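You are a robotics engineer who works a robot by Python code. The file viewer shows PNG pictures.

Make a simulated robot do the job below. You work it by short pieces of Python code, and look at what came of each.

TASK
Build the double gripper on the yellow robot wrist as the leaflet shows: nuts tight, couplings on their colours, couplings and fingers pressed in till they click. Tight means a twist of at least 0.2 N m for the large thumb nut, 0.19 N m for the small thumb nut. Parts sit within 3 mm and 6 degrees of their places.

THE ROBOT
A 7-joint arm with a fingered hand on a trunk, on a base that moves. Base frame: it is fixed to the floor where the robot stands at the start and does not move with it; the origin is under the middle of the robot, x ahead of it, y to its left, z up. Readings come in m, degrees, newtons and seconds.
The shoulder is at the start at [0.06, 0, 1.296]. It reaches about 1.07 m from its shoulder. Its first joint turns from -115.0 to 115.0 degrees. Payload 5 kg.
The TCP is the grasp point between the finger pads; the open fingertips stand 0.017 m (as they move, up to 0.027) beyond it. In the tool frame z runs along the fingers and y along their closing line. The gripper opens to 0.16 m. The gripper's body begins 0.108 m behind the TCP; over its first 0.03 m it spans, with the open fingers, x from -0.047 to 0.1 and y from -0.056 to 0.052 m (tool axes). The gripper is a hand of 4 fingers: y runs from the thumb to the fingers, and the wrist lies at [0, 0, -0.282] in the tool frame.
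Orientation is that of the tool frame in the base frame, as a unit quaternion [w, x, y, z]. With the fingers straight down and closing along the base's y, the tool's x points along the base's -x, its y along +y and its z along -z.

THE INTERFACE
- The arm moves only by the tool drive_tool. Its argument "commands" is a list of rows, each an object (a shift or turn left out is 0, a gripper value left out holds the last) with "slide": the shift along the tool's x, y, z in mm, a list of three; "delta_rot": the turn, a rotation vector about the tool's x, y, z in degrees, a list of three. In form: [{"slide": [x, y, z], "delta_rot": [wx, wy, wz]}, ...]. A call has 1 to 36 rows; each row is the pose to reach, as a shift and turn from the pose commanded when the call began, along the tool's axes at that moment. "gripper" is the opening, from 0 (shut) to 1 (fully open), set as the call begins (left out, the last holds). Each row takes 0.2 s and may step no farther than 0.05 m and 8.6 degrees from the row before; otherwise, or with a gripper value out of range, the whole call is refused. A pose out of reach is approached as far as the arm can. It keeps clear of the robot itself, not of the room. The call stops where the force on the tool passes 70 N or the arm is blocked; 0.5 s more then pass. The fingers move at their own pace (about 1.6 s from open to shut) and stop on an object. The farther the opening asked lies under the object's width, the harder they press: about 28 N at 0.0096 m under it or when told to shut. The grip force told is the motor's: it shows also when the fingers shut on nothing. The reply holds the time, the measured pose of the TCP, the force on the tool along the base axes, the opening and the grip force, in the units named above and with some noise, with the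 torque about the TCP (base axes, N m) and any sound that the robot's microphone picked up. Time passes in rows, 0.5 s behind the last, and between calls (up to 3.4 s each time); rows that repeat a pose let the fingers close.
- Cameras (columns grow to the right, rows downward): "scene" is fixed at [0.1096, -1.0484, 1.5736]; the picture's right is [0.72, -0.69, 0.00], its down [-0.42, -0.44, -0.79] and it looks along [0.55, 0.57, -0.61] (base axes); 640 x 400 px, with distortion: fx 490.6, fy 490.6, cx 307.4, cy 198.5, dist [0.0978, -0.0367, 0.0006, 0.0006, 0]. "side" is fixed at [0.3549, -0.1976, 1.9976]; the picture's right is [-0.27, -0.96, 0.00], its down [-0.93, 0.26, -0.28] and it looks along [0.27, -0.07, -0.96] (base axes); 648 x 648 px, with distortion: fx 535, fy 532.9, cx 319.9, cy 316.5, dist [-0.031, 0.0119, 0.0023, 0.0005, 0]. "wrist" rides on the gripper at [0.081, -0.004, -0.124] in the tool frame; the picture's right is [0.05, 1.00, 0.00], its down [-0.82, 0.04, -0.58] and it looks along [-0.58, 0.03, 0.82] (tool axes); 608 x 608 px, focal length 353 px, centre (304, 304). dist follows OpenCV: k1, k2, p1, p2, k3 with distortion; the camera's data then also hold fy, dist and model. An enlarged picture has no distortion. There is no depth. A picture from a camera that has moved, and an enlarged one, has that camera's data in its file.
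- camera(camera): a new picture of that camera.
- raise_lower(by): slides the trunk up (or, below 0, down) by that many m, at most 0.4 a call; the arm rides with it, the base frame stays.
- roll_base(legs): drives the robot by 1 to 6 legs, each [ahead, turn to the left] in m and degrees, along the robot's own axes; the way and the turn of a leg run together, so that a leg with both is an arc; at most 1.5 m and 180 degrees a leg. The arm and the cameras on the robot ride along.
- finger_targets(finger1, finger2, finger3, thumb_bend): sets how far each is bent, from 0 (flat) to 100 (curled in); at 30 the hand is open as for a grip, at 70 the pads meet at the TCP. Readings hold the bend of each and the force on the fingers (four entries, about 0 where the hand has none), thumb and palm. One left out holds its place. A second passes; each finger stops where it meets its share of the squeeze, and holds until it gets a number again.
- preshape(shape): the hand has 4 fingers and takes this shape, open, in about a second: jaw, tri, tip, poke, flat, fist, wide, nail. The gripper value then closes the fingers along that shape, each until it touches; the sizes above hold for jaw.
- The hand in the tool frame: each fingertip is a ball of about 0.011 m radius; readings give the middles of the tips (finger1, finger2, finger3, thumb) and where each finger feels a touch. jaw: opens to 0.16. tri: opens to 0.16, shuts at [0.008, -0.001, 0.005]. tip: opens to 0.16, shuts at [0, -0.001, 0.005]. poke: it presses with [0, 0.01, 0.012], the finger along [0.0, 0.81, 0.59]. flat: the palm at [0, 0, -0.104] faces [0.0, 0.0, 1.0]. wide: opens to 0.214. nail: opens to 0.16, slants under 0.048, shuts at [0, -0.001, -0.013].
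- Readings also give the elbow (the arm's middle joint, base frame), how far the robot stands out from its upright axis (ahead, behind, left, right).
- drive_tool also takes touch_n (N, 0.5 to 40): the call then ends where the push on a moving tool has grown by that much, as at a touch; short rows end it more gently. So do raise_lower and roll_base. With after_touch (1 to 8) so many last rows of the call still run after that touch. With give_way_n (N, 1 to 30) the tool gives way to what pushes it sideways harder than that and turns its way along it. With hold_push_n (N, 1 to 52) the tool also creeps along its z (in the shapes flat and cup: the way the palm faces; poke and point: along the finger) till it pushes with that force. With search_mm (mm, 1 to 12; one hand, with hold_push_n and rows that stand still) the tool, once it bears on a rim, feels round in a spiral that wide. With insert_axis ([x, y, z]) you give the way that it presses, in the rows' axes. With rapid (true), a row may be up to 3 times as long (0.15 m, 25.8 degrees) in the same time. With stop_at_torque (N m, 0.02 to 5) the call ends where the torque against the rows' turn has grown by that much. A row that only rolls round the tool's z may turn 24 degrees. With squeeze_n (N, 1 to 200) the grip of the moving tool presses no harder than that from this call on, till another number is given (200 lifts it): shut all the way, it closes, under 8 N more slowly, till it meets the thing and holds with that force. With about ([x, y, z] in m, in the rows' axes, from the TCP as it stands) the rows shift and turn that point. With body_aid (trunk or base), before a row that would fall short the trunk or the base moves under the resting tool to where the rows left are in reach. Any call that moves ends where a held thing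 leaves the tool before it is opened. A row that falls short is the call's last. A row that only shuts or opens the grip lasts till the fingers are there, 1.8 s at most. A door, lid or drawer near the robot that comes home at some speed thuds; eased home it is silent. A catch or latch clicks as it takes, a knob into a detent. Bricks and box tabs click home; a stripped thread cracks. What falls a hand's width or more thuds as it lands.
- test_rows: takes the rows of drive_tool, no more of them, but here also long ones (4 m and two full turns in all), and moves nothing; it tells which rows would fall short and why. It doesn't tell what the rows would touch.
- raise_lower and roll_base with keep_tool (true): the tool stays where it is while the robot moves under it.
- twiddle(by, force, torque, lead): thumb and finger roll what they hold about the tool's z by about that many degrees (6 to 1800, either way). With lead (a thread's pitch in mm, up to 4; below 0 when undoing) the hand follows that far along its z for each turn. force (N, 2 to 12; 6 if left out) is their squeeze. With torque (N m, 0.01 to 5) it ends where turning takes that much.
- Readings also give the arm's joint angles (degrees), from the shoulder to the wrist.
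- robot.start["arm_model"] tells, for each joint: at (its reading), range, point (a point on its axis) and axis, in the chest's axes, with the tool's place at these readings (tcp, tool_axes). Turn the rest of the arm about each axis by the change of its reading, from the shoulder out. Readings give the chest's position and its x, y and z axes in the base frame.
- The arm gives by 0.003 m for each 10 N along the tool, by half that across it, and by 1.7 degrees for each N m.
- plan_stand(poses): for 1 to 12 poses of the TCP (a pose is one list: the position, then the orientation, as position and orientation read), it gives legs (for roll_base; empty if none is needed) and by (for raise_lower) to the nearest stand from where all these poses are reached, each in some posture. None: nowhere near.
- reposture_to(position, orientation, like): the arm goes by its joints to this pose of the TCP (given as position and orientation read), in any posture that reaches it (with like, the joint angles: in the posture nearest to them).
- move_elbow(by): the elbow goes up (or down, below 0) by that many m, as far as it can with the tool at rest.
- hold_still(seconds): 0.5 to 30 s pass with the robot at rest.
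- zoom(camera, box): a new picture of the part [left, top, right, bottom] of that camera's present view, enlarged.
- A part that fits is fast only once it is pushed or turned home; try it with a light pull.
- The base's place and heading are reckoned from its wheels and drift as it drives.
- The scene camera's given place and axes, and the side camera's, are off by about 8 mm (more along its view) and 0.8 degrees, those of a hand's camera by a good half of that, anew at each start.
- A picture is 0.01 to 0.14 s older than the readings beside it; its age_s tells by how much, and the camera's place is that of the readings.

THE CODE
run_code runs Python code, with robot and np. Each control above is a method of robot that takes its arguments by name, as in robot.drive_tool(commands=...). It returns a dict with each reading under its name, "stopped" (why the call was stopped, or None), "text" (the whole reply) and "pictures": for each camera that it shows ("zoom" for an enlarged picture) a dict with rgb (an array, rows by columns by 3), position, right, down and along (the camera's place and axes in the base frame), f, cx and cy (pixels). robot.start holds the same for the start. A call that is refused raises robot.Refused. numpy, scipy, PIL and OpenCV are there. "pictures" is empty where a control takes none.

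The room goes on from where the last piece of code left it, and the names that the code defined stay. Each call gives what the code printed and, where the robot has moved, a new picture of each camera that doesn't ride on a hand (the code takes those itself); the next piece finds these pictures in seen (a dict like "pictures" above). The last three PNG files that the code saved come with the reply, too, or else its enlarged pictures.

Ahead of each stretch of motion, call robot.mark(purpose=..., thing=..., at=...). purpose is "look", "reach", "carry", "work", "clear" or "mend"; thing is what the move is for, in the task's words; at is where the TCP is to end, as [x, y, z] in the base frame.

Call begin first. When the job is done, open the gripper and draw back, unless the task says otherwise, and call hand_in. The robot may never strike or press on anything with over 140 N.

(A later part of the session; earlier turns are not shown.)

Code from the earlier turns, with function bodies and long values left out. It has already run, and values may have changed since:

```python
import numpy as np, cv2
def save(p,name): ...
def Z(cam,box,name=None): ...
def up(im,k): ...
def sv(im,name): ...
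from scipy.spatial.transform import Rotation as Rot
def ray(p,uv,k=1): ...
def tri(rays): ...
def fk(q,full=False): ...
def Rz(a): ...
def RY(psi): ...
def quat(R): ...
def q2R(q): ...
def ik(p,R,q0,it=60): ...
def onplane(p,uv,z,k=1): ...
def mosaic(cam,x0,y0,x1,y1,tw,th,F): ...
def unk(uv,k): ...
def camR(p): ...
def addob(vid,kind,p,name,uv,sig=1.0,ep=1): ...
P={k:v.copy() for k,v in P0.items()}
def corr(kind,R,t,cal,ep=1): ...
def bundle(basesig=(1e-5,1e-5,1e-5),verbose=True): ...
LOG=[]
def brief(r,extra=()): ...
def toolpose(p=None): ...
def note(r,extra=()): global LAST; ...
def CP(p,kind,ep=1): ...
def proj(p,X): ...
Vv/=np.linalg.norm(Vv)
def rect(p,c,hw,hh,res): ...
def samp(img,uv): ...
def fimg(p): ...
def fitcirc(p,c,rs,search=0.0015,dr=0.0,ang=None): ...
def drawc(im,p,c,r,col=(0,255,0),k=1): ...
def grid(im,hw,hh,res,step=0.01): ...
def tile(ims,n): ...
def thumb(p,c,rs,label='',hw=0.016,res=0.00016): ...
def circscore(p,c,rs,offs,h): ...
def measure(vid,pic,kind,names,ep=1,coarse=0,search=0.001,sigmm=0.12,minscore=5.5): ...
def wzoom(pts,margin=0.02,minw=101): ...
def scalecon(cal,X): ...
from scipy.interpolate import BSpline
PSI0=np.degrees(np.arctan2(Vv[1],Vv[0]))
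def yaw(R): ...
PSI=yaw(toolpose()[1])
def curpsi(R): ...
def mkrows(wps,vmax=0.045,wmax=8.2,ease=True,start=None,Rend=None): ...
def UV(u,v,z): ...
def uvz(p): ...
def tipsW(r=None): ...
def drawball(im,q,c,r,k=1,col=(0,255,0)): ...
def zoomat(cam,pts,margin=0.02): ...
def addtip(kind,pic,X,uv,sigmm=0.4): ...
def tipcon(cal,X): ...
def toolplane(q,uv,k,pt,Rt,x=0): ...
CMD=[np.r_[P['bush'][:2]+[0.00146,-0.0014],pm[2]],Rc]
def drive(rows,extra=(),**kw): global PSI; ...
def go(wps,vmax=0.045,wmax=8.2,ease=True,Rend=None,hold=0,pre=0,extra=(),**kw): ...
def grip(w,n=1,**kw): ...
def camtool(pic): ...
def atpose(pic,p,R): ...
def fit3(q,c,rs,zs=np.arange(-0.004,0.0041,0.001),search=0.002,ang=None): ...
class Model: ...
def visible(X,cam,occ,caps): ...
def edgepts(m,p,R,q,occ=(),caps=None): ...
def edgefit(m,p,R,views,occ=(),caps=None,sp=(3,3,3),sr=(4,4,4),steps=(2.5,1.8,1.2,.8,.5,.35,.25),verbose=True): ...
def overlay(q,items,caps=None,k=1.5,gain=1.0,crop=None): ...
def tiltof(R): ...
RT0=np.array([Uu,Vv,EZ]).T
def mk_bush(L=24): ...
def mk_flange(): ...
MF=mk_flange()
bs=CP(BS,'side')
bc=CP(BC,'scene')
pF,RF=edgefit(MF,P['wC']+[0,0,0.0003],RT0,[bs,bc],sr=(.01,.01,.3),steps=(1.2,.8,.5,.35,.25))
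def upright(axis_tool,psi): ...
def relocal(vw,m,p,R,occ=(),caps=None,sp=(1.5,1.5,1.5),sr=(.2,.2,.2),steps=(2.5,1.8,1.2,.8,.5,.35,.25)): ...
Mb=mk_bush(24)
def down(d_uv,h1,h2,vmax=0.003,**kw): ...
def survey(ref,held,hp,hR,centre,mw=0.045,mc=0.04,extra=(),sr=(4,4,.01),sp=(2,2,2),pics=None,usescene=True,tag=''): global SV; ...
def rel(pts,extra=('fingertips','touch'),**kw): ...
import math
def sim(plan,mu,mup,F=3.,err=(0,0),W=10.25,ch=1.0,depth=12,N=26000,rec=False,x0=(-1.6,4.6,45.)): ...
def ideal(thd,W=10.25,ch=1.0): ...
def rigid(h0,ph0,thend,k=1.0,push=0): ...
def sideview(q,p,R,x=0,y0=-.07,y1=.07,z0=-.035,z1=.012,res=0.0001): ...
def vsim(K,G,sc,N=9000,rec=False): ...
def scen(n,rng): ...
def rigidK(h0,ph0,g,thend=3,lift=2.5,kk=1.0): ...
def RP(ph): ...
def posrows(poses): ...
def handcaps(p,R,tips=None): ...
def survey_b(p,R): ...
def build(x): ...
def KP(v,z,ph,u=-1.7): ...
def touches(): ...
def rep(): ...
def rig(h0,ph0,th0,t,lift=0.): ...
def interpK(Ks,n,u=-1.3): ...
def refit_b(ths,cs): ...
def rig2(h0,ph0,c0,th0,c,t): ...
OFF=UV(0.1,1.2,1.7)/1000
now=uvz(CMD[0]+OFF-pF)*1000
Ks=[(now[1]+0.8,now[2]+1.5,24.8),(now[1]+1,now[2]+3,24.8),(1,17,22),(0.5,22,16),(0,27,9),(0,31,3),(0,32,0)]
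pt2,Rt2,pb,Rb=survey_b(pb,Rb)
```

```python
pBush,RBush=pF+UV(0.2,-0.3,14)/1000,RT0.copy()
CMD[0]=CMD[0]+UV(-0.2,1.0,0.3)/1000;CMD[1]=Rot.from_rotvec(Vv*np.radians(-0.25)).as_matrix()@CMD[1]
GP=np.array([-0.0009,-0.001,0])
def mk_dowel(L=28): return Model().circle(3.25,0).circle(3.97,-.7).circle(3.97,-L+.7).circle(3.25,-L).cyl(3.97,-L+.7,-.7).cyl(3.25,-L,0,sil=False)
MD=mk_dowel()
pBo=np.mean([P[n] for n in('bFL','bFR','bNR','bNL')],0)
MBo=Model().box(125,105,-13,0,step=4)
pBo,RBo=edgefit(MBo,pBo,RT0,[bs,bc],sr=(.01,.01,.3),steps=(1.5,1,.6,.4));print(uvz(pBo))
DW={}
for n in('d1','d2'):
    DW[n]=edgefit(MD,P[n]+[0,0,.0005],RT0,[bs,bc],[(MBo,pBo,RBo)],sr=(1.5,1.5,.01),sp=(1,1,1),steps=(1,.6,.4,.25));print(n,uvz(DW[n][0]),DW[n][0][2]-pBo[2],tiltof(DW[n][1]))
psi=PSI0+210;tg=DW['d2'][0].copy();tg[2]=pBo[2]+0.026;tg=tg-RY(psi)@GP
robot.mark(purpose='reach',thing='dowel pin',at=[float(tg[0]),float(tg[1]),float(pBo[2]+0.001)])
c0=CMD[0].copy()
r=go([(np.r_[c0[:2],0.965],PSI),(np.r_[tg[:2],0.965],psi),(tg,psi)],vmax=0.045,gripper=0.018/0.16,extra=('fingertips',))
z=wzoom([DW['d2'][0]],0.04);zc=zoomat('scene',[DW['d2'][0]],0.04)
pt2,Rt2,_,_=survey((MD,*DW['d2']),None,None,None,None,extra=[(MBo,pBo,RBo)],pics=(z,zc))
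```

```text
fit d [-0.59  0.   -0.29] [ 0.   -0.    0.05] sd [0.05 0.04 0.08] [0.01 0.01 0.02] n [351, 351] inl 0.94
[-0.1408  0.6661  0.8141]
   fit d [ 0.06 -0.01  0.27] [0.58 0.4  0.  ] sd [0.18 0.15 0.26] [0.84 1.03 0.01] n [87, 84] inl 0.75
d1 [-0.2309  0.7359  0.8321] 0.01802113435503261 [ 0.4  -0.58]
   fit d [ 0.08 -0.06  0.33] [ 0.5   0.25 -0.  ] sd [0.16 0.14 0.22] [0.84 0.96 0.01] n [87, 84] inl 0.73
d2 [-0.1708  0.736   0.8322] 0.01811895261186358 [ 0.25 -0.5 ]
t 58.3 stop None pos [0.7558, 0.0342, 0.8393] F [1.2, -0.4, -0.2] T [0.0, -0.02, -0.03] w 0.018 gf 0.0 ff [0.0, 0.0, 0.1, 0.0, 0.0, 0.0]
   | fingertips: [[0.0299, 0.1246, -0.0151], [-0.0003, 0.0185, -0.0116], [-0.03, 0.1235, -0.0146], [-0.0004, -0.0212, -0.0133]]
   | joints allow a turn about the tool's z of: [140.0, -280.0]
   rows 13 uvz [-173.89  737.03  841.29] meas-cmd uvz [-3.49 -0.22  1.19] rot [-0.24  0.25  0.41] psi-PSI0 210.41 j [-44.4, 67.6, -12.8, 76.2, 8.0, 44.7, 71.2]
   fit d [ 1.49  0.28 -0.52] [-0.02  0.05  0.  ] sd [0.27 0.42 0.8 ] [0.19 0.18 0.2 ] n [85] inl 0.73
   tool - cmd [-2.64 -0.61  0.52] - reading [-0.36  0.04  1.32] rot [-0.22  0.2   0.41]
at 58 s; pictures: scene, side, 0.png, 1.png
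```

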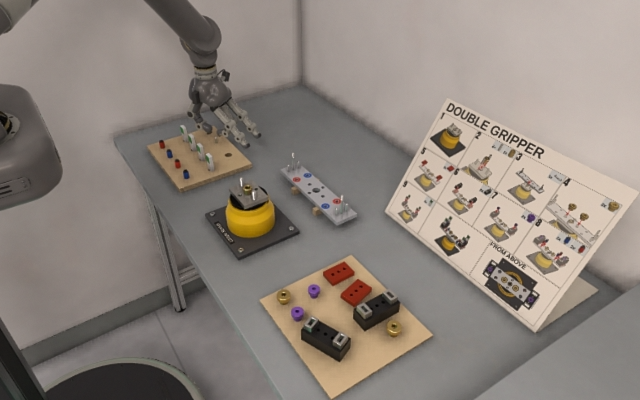

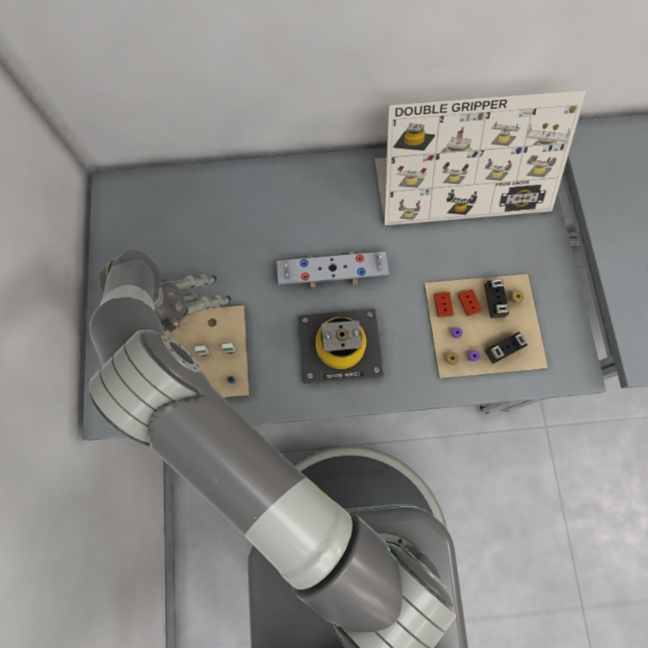

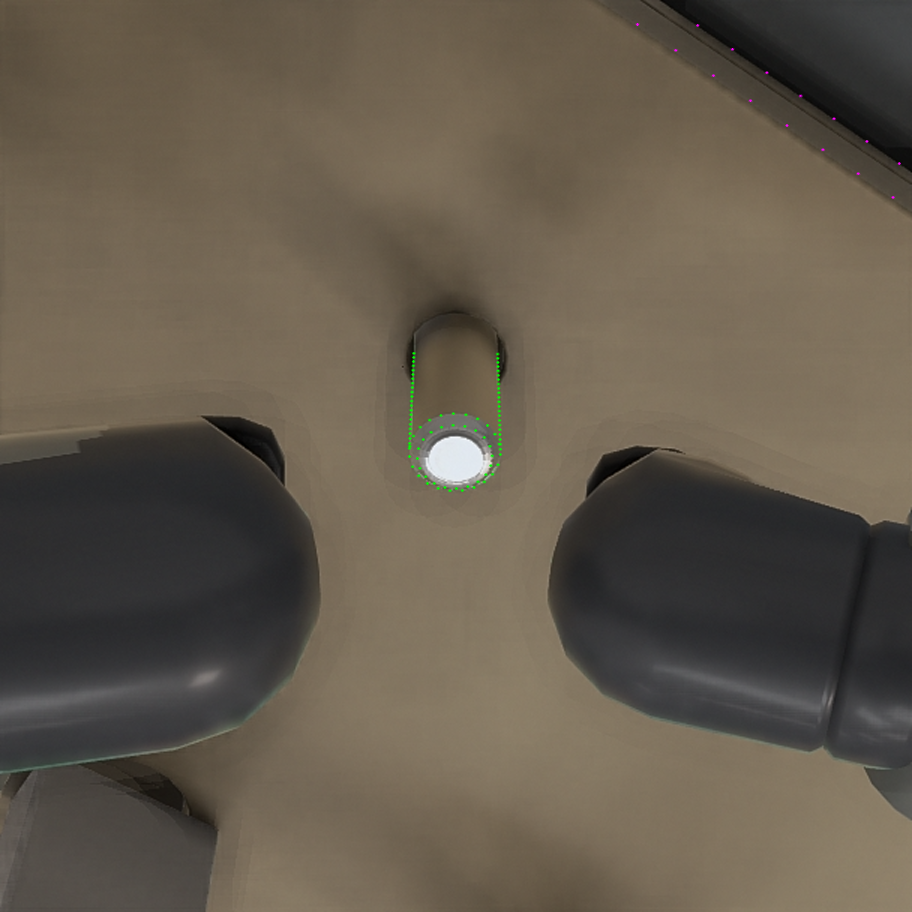

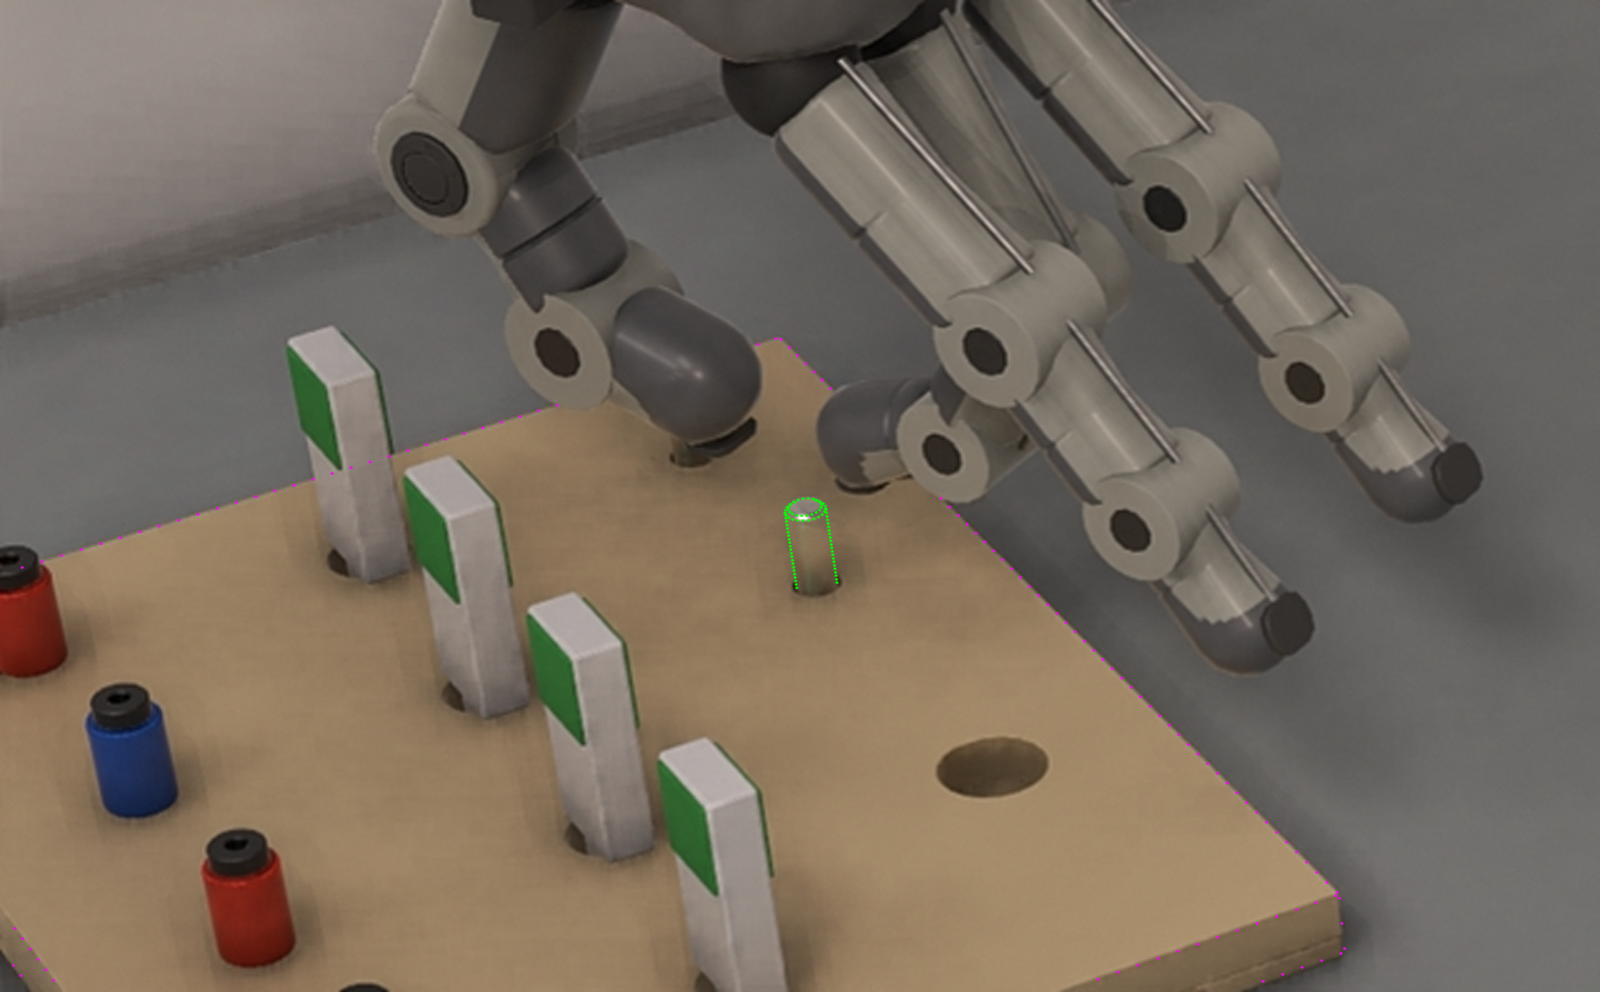

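```python
def mk_dowel(L=28): return Model().circle(2.7,0).circle(3.97,-1.25).circle(3.97,-L+1.25).circle(2.7,-L).cyl(3.97,-L+1.25,-1.25).cyl(2.7,-L,0,sil=False)
MD=mk_dowel()
def intool(x,p,R): return (R.T@(x-p)*1000).round(2)
print(intool(DW['d2'][0],pt2,Rt2))
tg=DW['d2'][0].copy();tg[2]=pBo[2]+0.0003;tg=tg-RY(psi)@GP-0.5*(pt2-CMD[0])
r=go([(tg,psi)],vmax=0.005,touch_n=2,extra=('fingertips','touch'))
pt2,Rt2,_,_=survey((MD,*DW['d2']),None,None,None,DW['d2'][0],mw=0.04,extra=[(MBo,pBo,RBo)]);print(intool(DW['d2'][0],pt2,Rt2))
```

```text
[-1.69  1.62  8.39]
t 60.2 stop None pos [0.7563, 0.0321, 0.8137] F [0.2, -0.2, 0.2] T [0.01, 0.01, -0.02] w 0.018 gf 0.0 ff [0.1, 0.1, 0.0, 0.0, 0.0, 0.1]
   | fingertips: [[0.0299, 0.1246, -0.0151], [-0.0003, 0.0185, -0.0116], [-0.03, 0.1235, -0.0146], [-0.0004, -0.0212, -0.0133]]
   | joints allow a turn about the tool's z of: [140.0, -280.0]
   rows 8 uvz [-170.56  736.61  815.38] meas-cmd uvz [-1.48 -0.95  1.24] rot [-0.21  0.09  0.36] psi-PSI0 210.36 j [-43.8, 70.5, -12.3, 74.6, 8.8, 42.9, 71.3]
   fit d [0.   0.69 0.49] [0.01 0.03 0.  ] sd [0.27 0.44 0.68] [0.19 0.18 0.2 ] n [85] inl 0.59
   tool - cmd [-0.81 -0.73 -0.31] - reading [ 0.81 -0.65  0.13] rot [-0.21  0.06  0.36]
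[ -0.32  -1.28 -18.39]
at 60 s; pictures: scene, side, 0.png, 1.png
```

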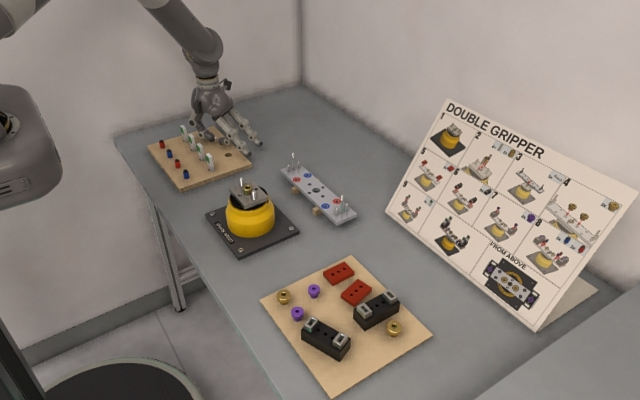

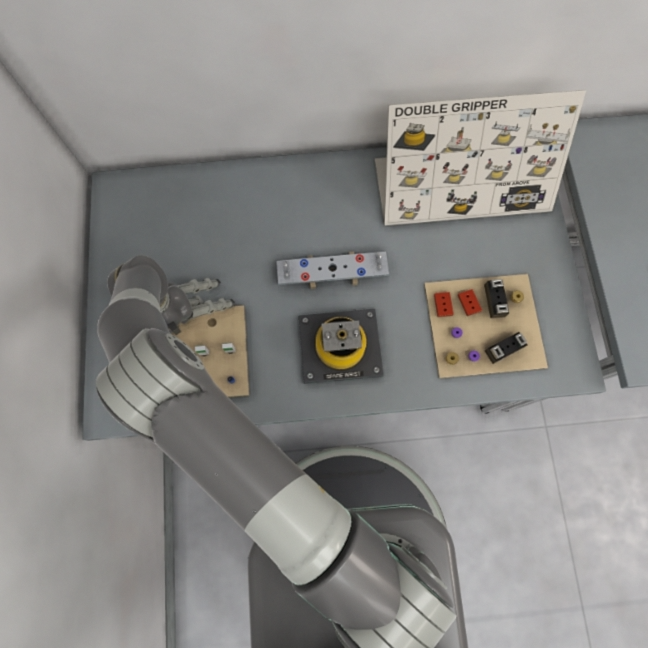

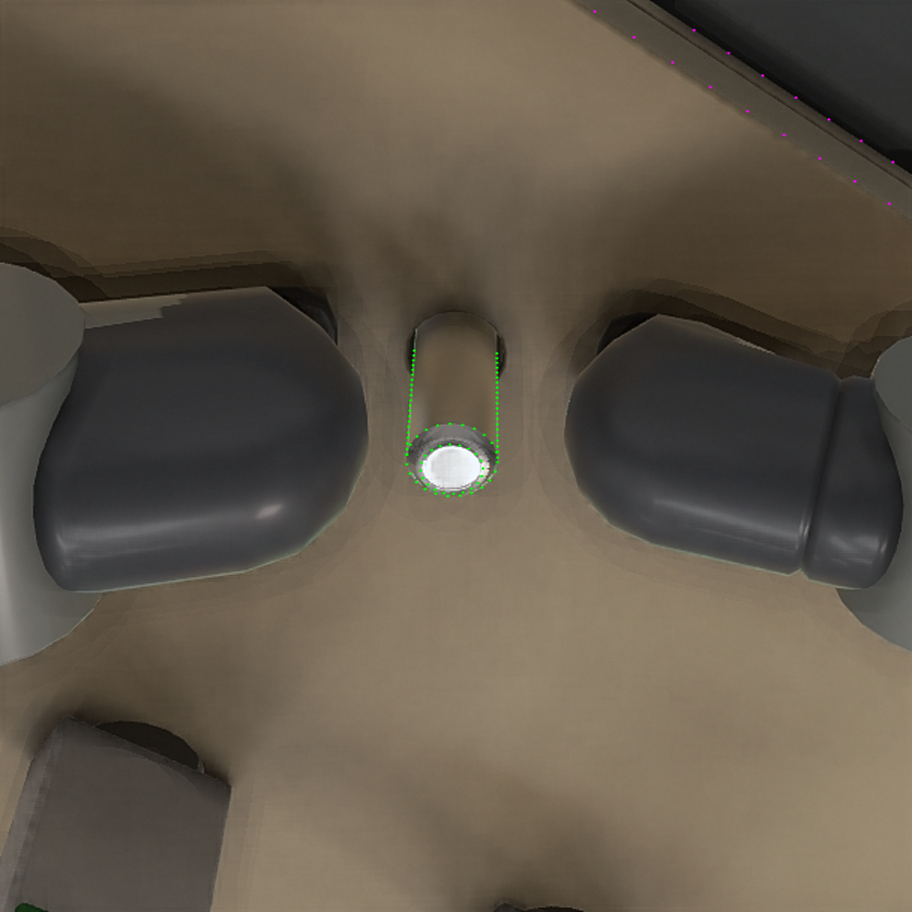

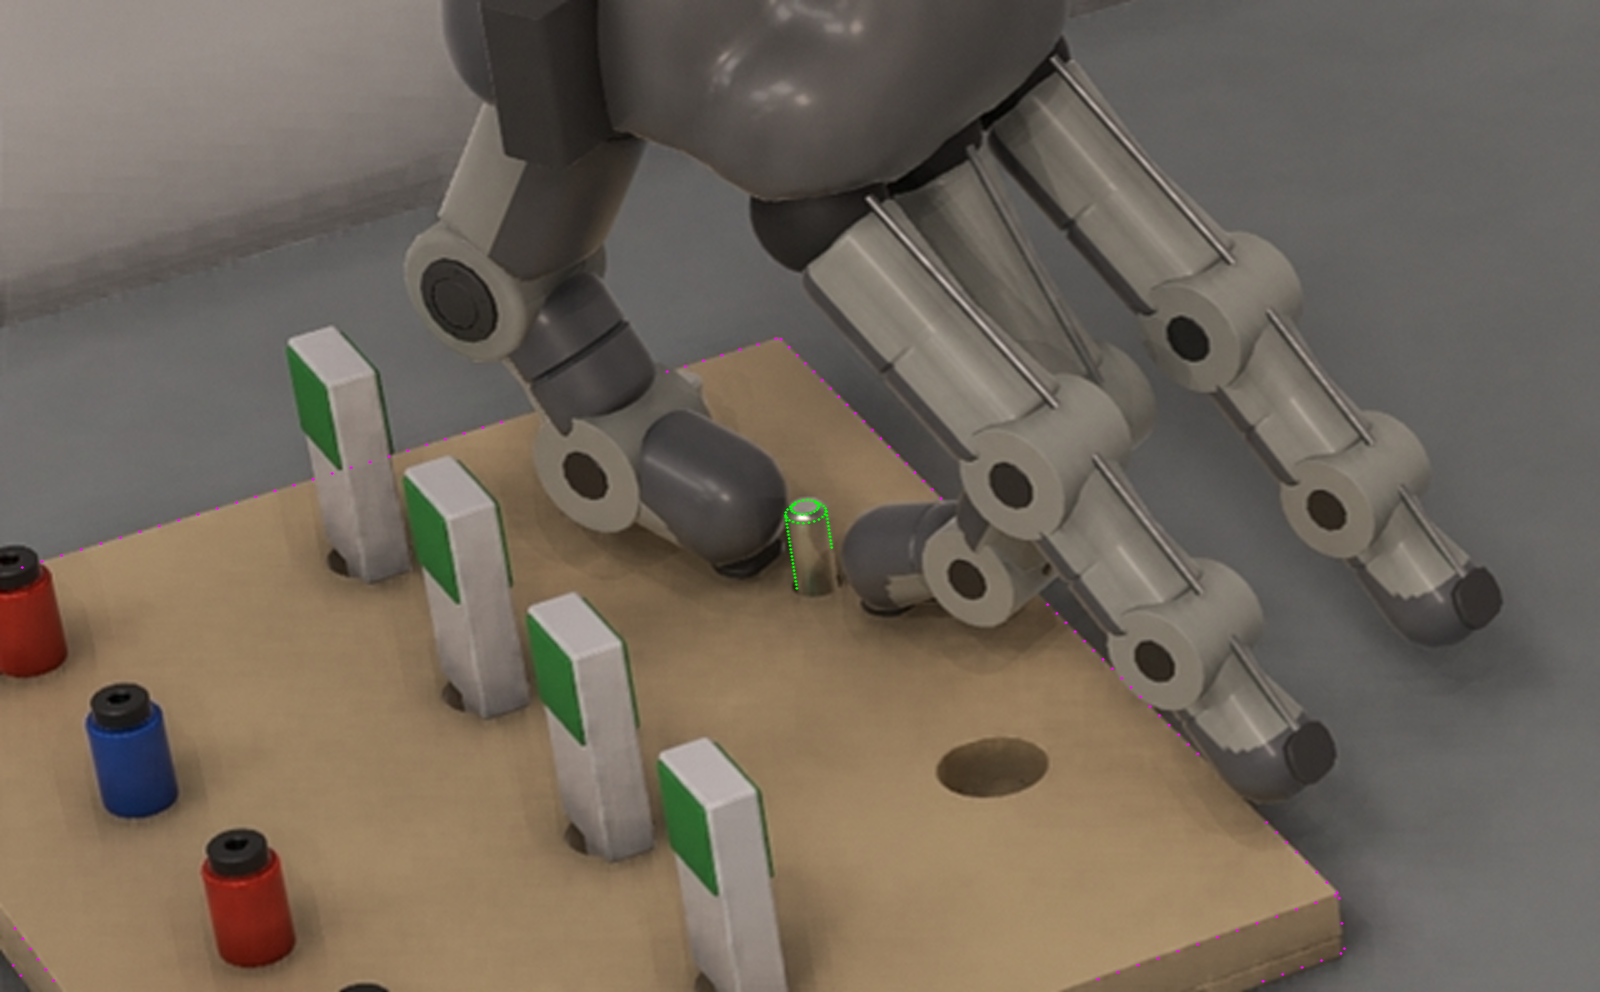

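```python
r=grip(0,squeeze_n=15)
robot.mark(purpose='carry',thing='dowel pin',at=[float(v) for v in pF+UV(0,.0205,.003)])
if 0.002<r['grip_width']<0.012:
    r=go([(CMD[0]+[0,0,0.03],PSI)],vmax=0.008,extra=('fingertips','touch'))
def inhand(m,hp,hR,mw=0.03,sr=(4,4,.01),sp=(1.5,1.5,1),usescene=True,occ=(),centre=None):
    """pose of the held part in the tool frame; the wrist camera rides with the tool, the scene view may be shifted"""
    pt=0.5*(CMD[0]+np.array(LAST['position'])+[0,0,0.001]);Rt=toolpose()[1];c=pt+Rt@(hp if centre is None else centre)
    z=wzoom([c],mw);zc=zoomat('scene',[c],mw);vw=atpose(z,pt,Rt);vc=CP(zc,'scene');caps=handcaps(pt,Rt)
    p,R=edgefit(m,pt+Rt@hp,Rt@hR,[vw],occ,caps,sp=sp,sr=sr)
    if usescene:
        for _ in range(2):
            vc,f,D=relocal(vc,m,p,R,occ,caps,sp=(1.2,1.2,1.2),sr=(.01,.01,.01),steps=(2,1.2,.8,.5))
            p,R=edgefit(m,pt+Rt@hp,R,[vw,vc],occ,caps,sp=sp,sr=sr)
    sv(overlay(vw,[(m,p,R)],caps),'0.png');sv(overlay(vc,[(m,p,R)],caps,k=2.5),'1.png')
    print('   in tool',intool(p,pt,Rt),'axis in tool deg',np.degrees(Rt.T@R[:,2])[:2].round(2),'tilt uv',tiltof(R))
    return Rt.T@(p-pt),Rt.T@R
hp,hR=inhand(MD,Rt2.T@(DW['d2'][0]-pt2),Rt2.T@RT0,centre=np.array([0,0,-.004]))
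```

```text
t 61.3 stop None pos [0.756, 0.032, 0.8137] F [0.5, -0.4, 0.6] T [-0.05, -0.02, 0.02] w 0.0053 gf 14.7 ff [0.1, 7.3, 0.4, 0.1, 7.1, 0.0]
   | mean force: [-0.05, -0.07, 0.02]
   | fingertips: [[0.0293, 0.1207, -0.0111], [0.0, 0.0106, -0.0125], [-0.0299, 0.1201, -0.0103], [-0.0003, -0.0151, -0.0146]]
   | touch: [-, [0.0004, 0.0028, -0.0131], [-0.0308, 0.1208, -0.0009], [0.0003, -0.005, -0.0156]]
   | joints allow a turn about the tool's z of: [140.0, -280.0]
   rows 1 uvz [-170.43  736.42  815.48] meas-cmd uvz [-1.35 -1.14  1.34] rot [-0.21  0.09  0.35] psi-PSI0 210.35 j [-43.8, 70.5, -12.3, 74.7, 8.8, 42.9, 71.3]
t 63.0 stop None pos [0.7561, 0.031, 0.8445] F [0.0, -0.4, 0.4] T [-0.01, 0.03, 0.05] w 0.004 gf 14.9 ff [0.0, 12.0, 0.0, 0.1, 11.9, 0.0]
   | fingertips: [[0.0302, 0.0971, 0.0041], [0.0, 0.0106, -0.0125], [-0.0294, 0.0943, 0.0052], [-0.0003, -0.0151, -0.0146]]
   | touch: [-, [-0.0002, 0.0027, -0.0131], -, [0.0001, -0.0046, -0.014]]
   | joints allow a turn about the tool's z of: [140.0, -280.0]
   rows 6 uvz [-168.22  736.75  845.38] meas-cmd uvz [ 0.86 -0.81  1.24] rot [-0.15  0.26  0.41] psi-PSI0 210.41 j [-44.1, 66.8, -12.8, 77.2, 8.1, 44.3, 70.8]
   fit d [ 0.71 -0.32 -0.13] [-1.19  2.86  0.  ] sd [0.39 0.5  0.79] [0.39 0.51 0.01] n [43] inl 0.7
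   fit d [-0.17 -0.34  0.14] [-0. -0.  0.] sd [0.95 0.4  0.65] [0.01 0.01 0.01] n [57] inl 0.89
   fit d [ 0.84 -0.22 -0.12] [-0.25  0.29  0.  ] sd [0.21 0.15 0.13] [0.39 0.53 0.01] n [43, 56] inl 0.83
   fit d [ 0.03 -0.02  0.03] [-0. -0. -0.] sd [0.94 0.4  0.66] [0.01 0.01 0.01] n [56] inl 0.93
   fit d [ 0.85 -0.22 -0.11] [-0.01  0.01  0.  ] sd [0.21 0.15 0.13] [0.39 0.53 0.01] n [43, 56] inl 0.83
   in tool [ -0.94  -0.67 -18.24] axis in tool deg [-0.5   3.31] tilt uv [3.36 1.39]
at 63 s; pictures: scene, side, 0.png, 1.png
```

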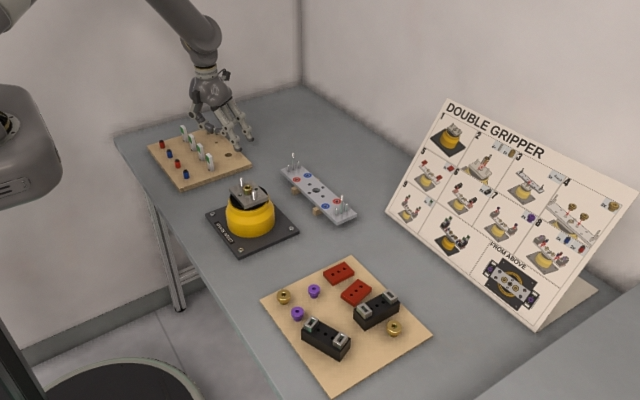

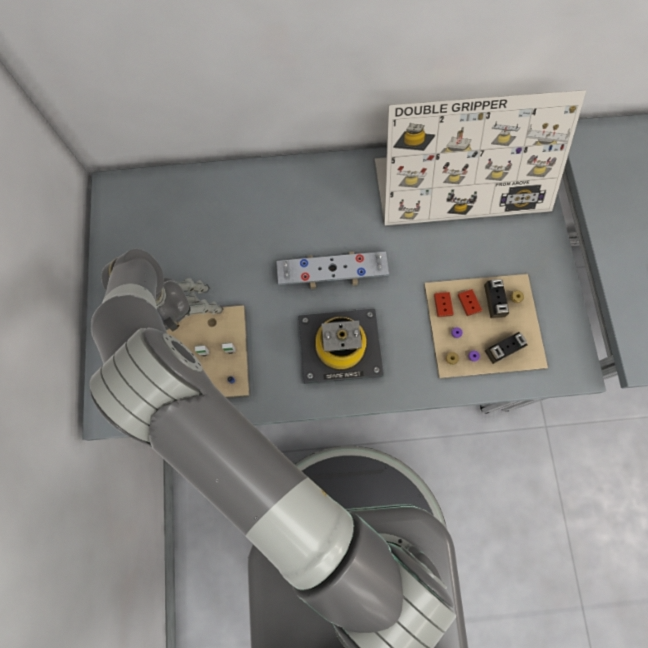

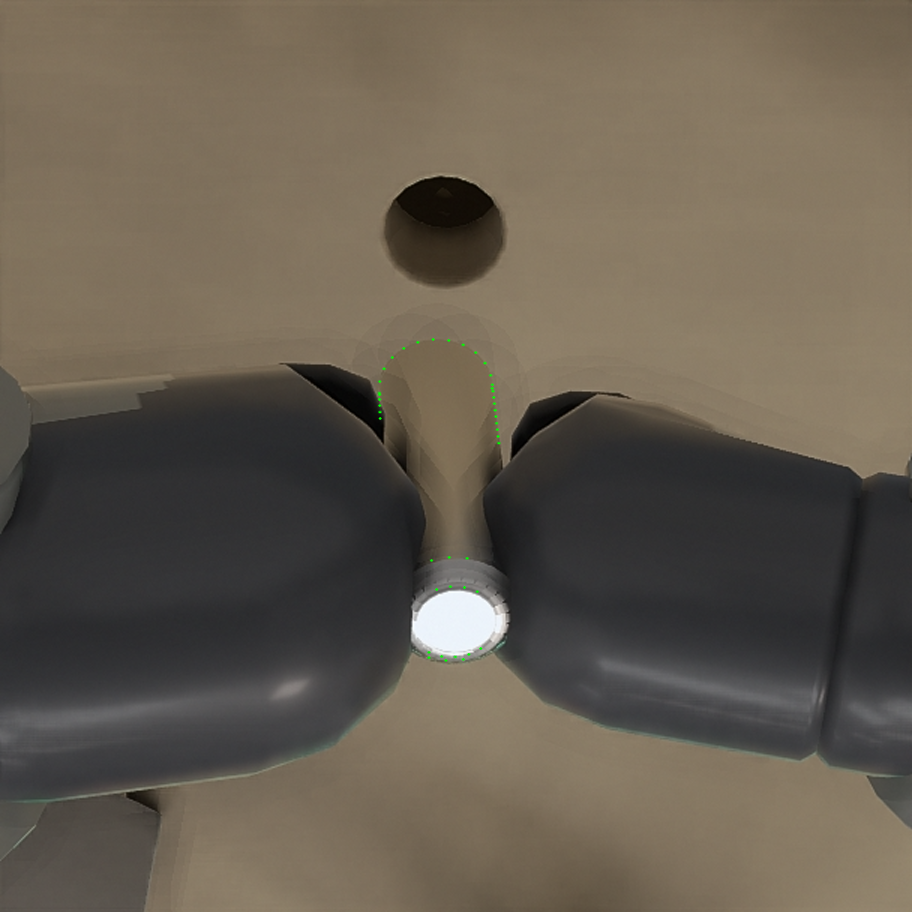

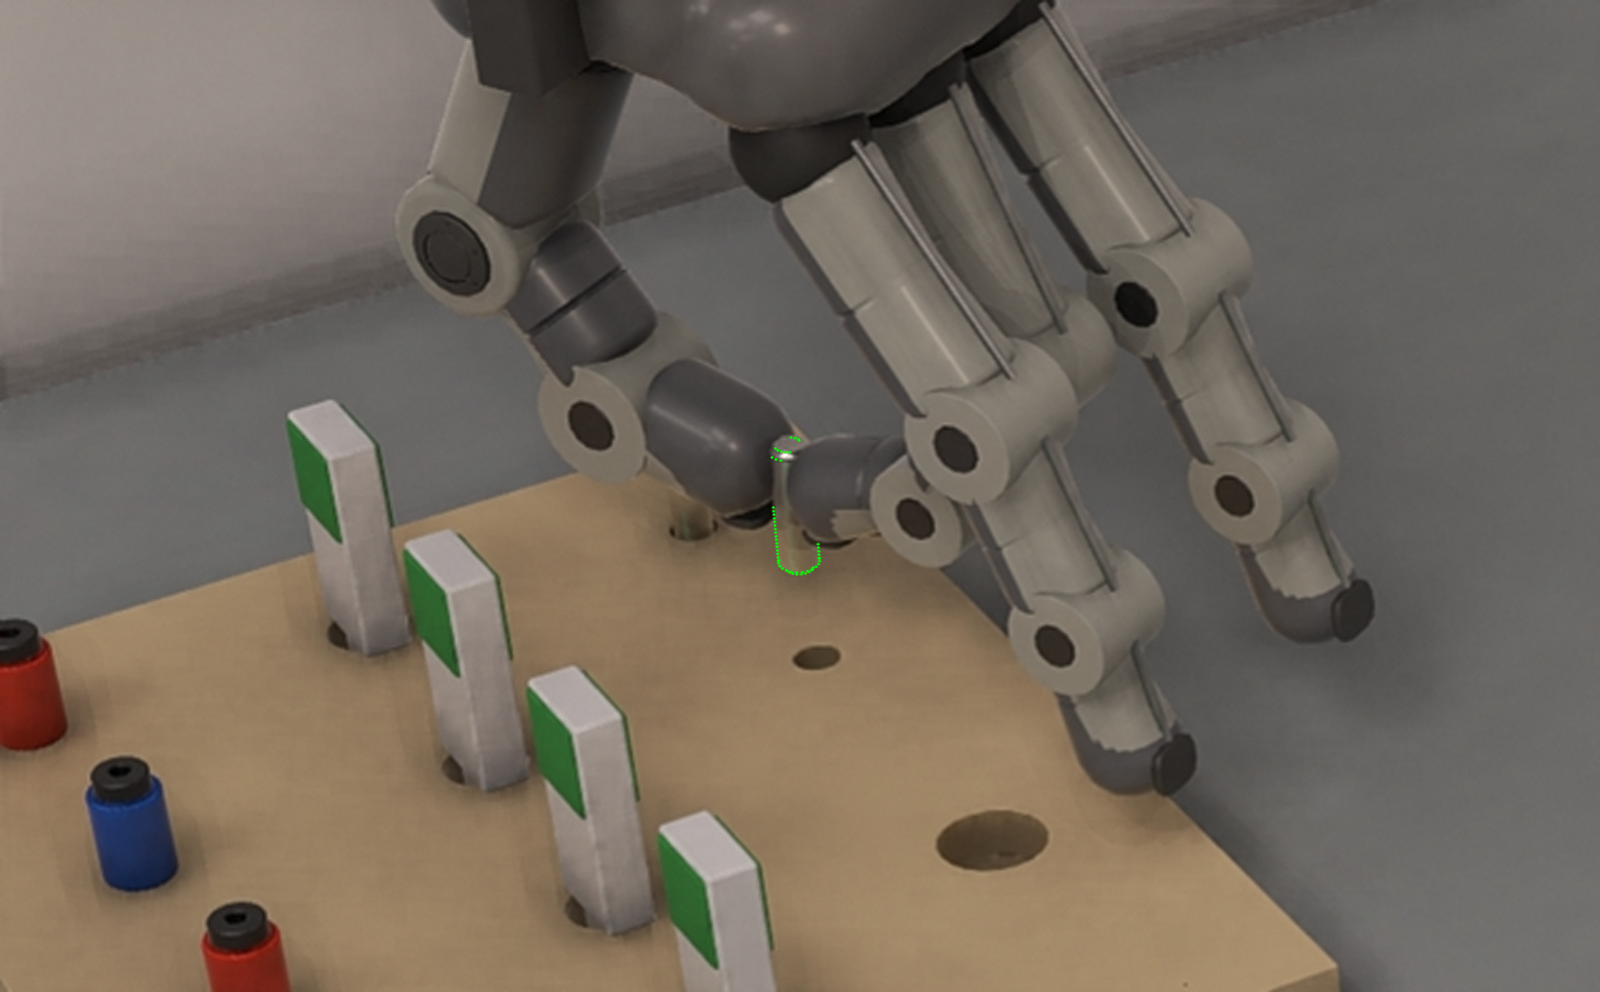

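```python
import inspect
def mkrows(wps,vmax=0.045,wmax=8.2,ease=True,start=None,Rend=None):
    p0,R0=start or toolpose();ps0=curpsi(R0)
    Cn=np.array([np.r_[p0,ps0]]+[np.r_[p,ps] for p,ps in wps]);k=min(2,len(Cn)-1)
    kn=np.r_[np.zeros(k),np.linspace(0,1,len(Cn)-k+1),np.ones(k)]
    X=BSpline(kn,Cn,k)(np.linspace(0,1,600));d=np.diff(X,axis=0)
    s=np.r_[0,np.cumsum(np.maximum(np.linalg.norm(d[:,:3],axis=1)/vmax,np.abs(d[:,3])/wmax))];L=s[-1]
    for n in range(1,200):
        w=np.ones(n)
        if ease: w=np.minimum(w,np.minimum((np.arange(n)+1)/2.5,((n-np.arange(n))/(4.5 if vmax>0.015 else 2.5))**1.4))
        if w.sum()>=L:break
    ss=np.cumsum(w)/w.sum()*L;rows=[]
    tilt=Rot.from_matrix(RY(ps0).T@R0).as_rotvec()
    tend=np.zeros(3) if Rend is None else Rot.from_matrix(RY(Cn[-1,3]).T@Rend).as_rotvec()
    for a in ss:
        x=np.array([np.interp(a,s,X[:,j]) for j in range(4)]);f=a/L if L>0 else 1
        R=RY(x[3])@Rot.from_rotvec(tilt*(1-f)+tend*f).as_matrix()
        rv=Rot.from_matrix(R0.T@R).as_rotvec();want=-np.radians(x[3]-ps0)
        if abs(rv[2]-want)>np.pi: rv=rv*(1-2*np.pi/np.linalg.norm(rv))
        rows.append(dict(slide=(R0.T@(x[:3]-p0)*1000).round(2).tolist(),delta_rot=np.degrees(rv).round(3).tolist()))
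    return rows
def hop(tg,psi,ztop,Rend=None,straight=0.03,**kw):
    c0=CMD[0].copy()
    wps=[(np.r_[c0[:2],max(ztop,c0[2]+0.005)],PSI),(np.r_[tg[:2],ztop],psi)]
    if straight:wps.append((tg+[0,0,min(straight,(ztop-tg[2])*0.6)],psi))
    return go(wps+[(tg,psi)],Rend=Rend,**kw)
holeN=pF+UV(0,-.0205,0);holeF=pF+UV(0,.0205,0)
psi=PSI0+184;Re=upright(hR[:,2],psi);foot=hp+hR@[0,0,-.028];tg=holeN+[0,0,0.004]-Re@foot
r=hop(tg,psi,0.975,Re,extra=('fingertips','touch'))
FIX=[(Mb,pBush,RBush)]
pt2,Rt2,ph,Rh=survey((MF,pF,RF),MD,hp,hR,holeN+[0,0,.008],extra=FIX,sp=(.3,.3,.3),sr=(1,1,.01))
print('foot',uvz(ph+Rh@[0,0,-.028]-holeN)*1000)
```

```text
t 66.4 stop None pos [0.589, -0.3172, 0.9124] F [0.4, 0.3, 0.3] T [0.03, -0.01, -0.01] w 0.0039 gf 14.8 ff [0.1, 11.8, 0.1, 0.0, 11.9, 0.0]
   | fingertips: [[0.0302, 0.0971, 0.0041], [0.0, 0.0106, -0.0125], [-0.0294, 0.0943, 0.0052], [-0.0003, -0.0151, -0.0146]]
   | touch: [-, [-0.0005, 0.0032, -0.0129], -, [0.0002, -0.0053, -0.0136]]
   | joints allow a turn about the tool's z of: [160.0, -300.0]
   rows 15 uvz [203.35 637.82 913.26] meas-cmd uvz [ 2.56  1.36 -0.68] rot [-0.16  0.45  0.02] psi-PSI0 184.04 j [-16.2, 42.0, -15.4, 124.2, 20.5, 19.7, 60.5]
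   fit d [-1.65 -2.02 -0.43] [-0.01  0.01 -0.02] sd [0.02 0.05 0.09] [0.15 0.09 0.08] n [281] inl 0.63
   tool - cmd [2.97 2.45 0.06] - reading [0.34 1.6  1.6 ] rot [-0.15  0.44  0.04]
   fit d [0.06 0.06 0.04] [-0.01  0.42 -0.  ] sd [0.17 0.17 0.23] [0.35 0.4  0.01] n [40, 13] inl 0.58
   in tool [ -0.92  -0.58 -18.27] tilt uv [ 0.82 -0.02] yaw -26.32
foot [2.7881 2.5329 4.1126]
at 66 s; pictures: scene, side, 0.png, 1.png
```

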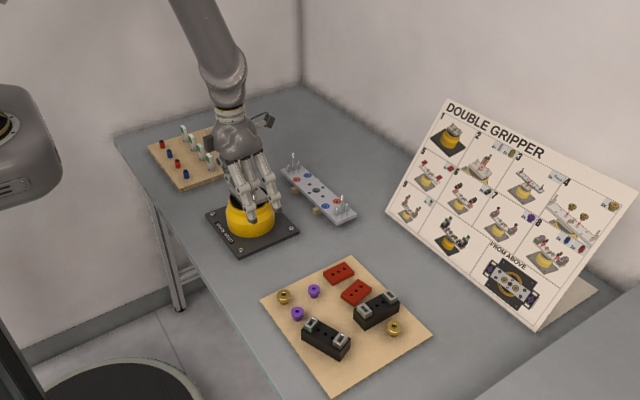

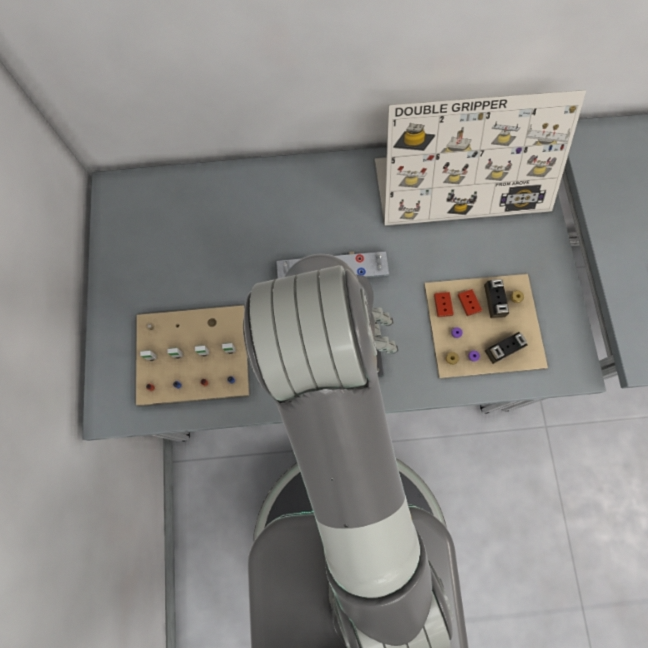

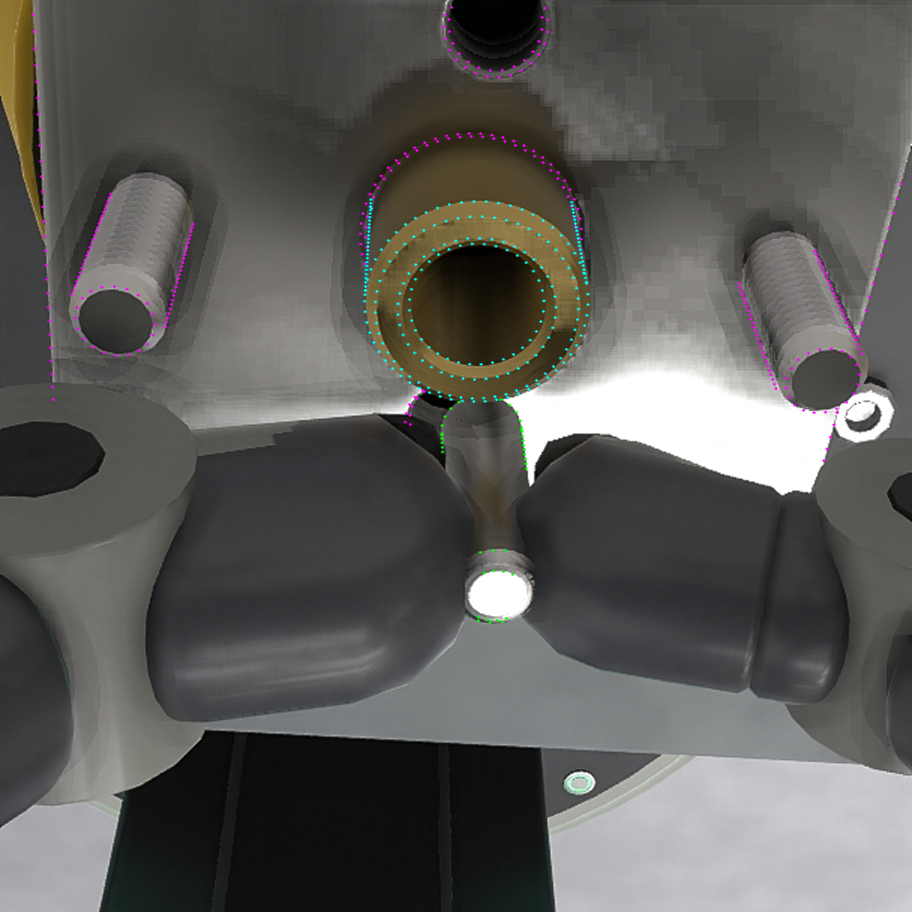

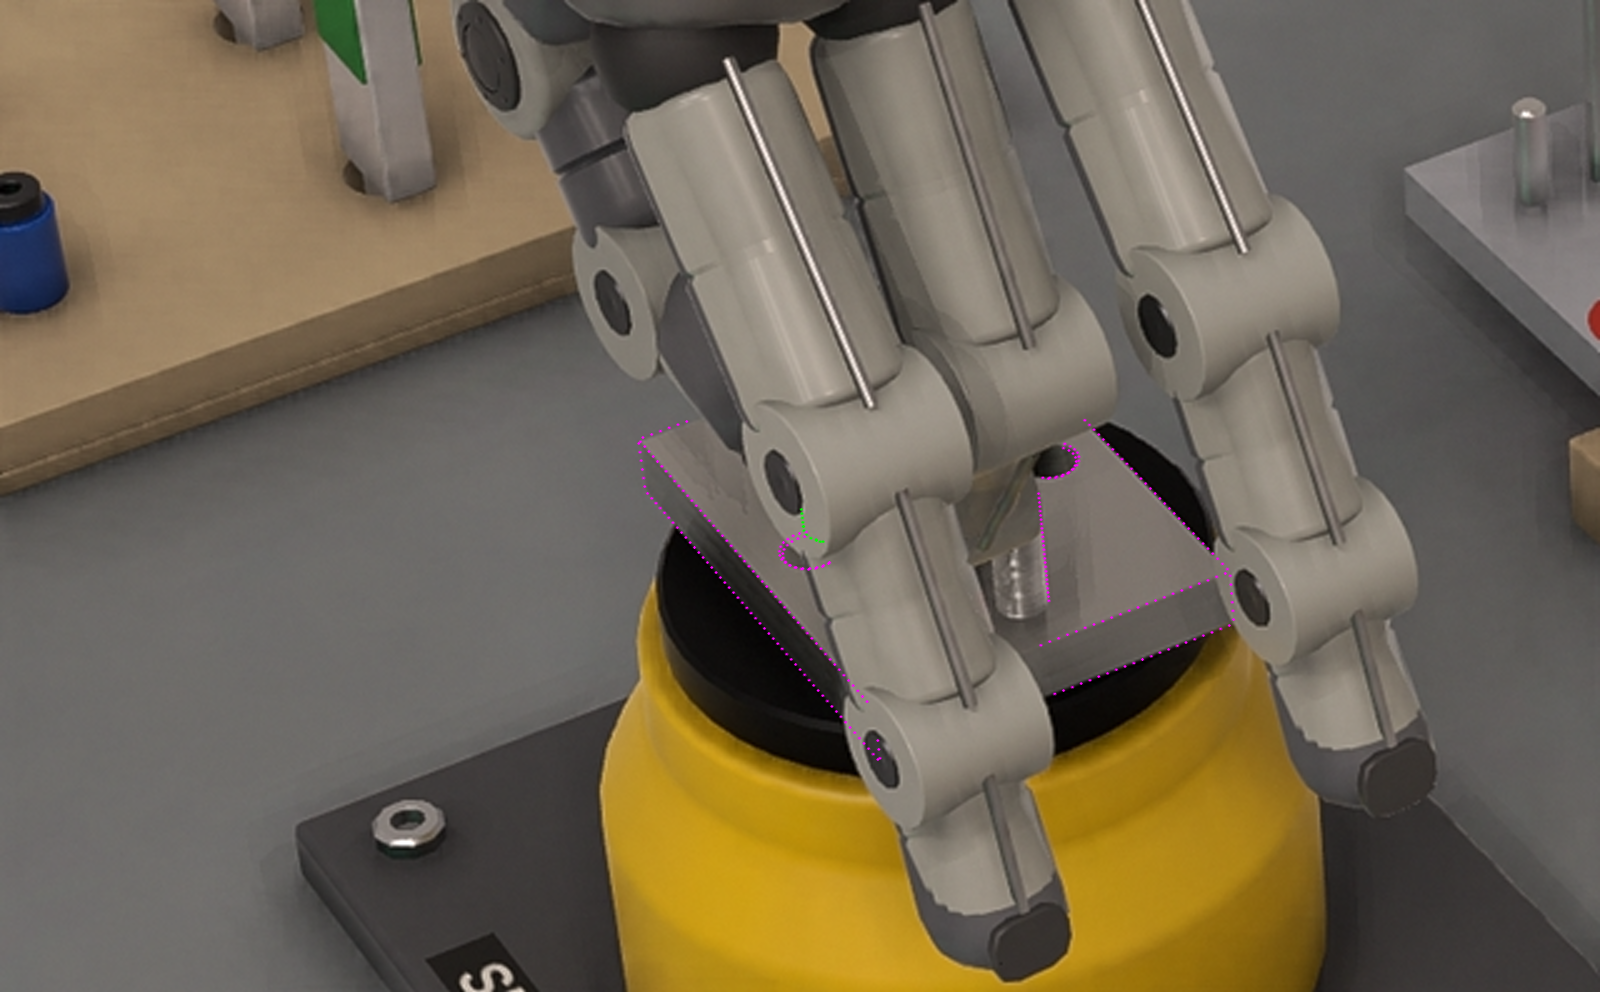

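```python
D=[(np.degrees(Rot.from_matrix(d.T@q2R(b)).as_rotvec()),d.T@(np.array(a)-c)*1000) for a,b,c,d in LOG]
print('reading - camera, tool frame: rot',np.mean([a for a,b in D],0),np.std([a for a,b in D],0),'pos',np.mean([b for a,b in D],0),np.std([b for a,b in D],0))
r=rel([(-.8,-.7,-.3),(-1.7,-1.5,-1.2),(-2.1,-2.0,-2.1),(-2.1,-2.0,-2.4)])
pt2,Rt2,ph,Rh=survey((MF,pF,RF),MD,hp,hR,holeN+[0,0,.008],extra=FIX,sp=(.3,.3,.3),sr=(1,1,.01),usescene=False)
print('foot',uvz(ph+Rh@[0,0,-.028]-holeN)*1000)
```

```text
reading - camera, tool frame: rot [-0.0322  0.0851  0.0552] [0.1013 0.1082 0.0671] pos [0.1732 0.0687 0.7499] [0.9791 0.7959 0.9042]
t 67.3 stop None pos [0.5883, -0.3121, 0.9113] F [-0.2, -0.2, -0.7] T [0.0, 0.02, 0.03] w 0.0039 gf 15.0 ff [0.0, 11.8, 0.0, 0.0, 11.8, 0.1]
   | fingertips: [[0.0302, 0.0971, 0.0041], [0.0, 0.0106, -0.0125], [-0.0294, 0.0943, 0.0052], [-0.0003, -0.0151, -0.0146]]
   | touch: [-, [-0.0001, 0.0032, -0.0131], -, [0.0001, -0.0053, -0.0143]]
   | joints allow a turn about the tool's z of: [160.0, -310.0]
   rows 4 uvz [200.06 636.39 912.29] meas-cmd uvz [1.37 1.93 0.75] rot [-0.25  0.41  0.05] psi-PSI0 184.08 j [-16.6, 42.0, -15.2, 124.5, 20.9, 19.1, 60.9]
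   cmd moved [-2.1 -2.  -2.4] reading uvz [198.5 635.7 911.3]
   fit d [-1.04 -1.12 -0.63] [ 0.05 -0.05  0.1 ] sd [0.02 0.05 0.1 ] [0.14 0.09 0.08] n [282] inl 0.68
   tool - cmd [0.94 1.74 0.92] - reading [1.09 0.52 1.17] rot [-0.3   0.46 -0.05]
   fit d [0.03 0.04 0.02] [0.19 0.35 0.  ] sd [0.18 0.17 0.24] [0.32 0.38 0.01] n [43] inl 0.84
   in tool [ -0.92  -0.62 -18.25] tilt uv [ 0.7  -0.02] yaw -26.4
foot [-1.3154 -0.1259  2.5622]
at 67 s; pictures: scene, side, 0.png, 1.png
```

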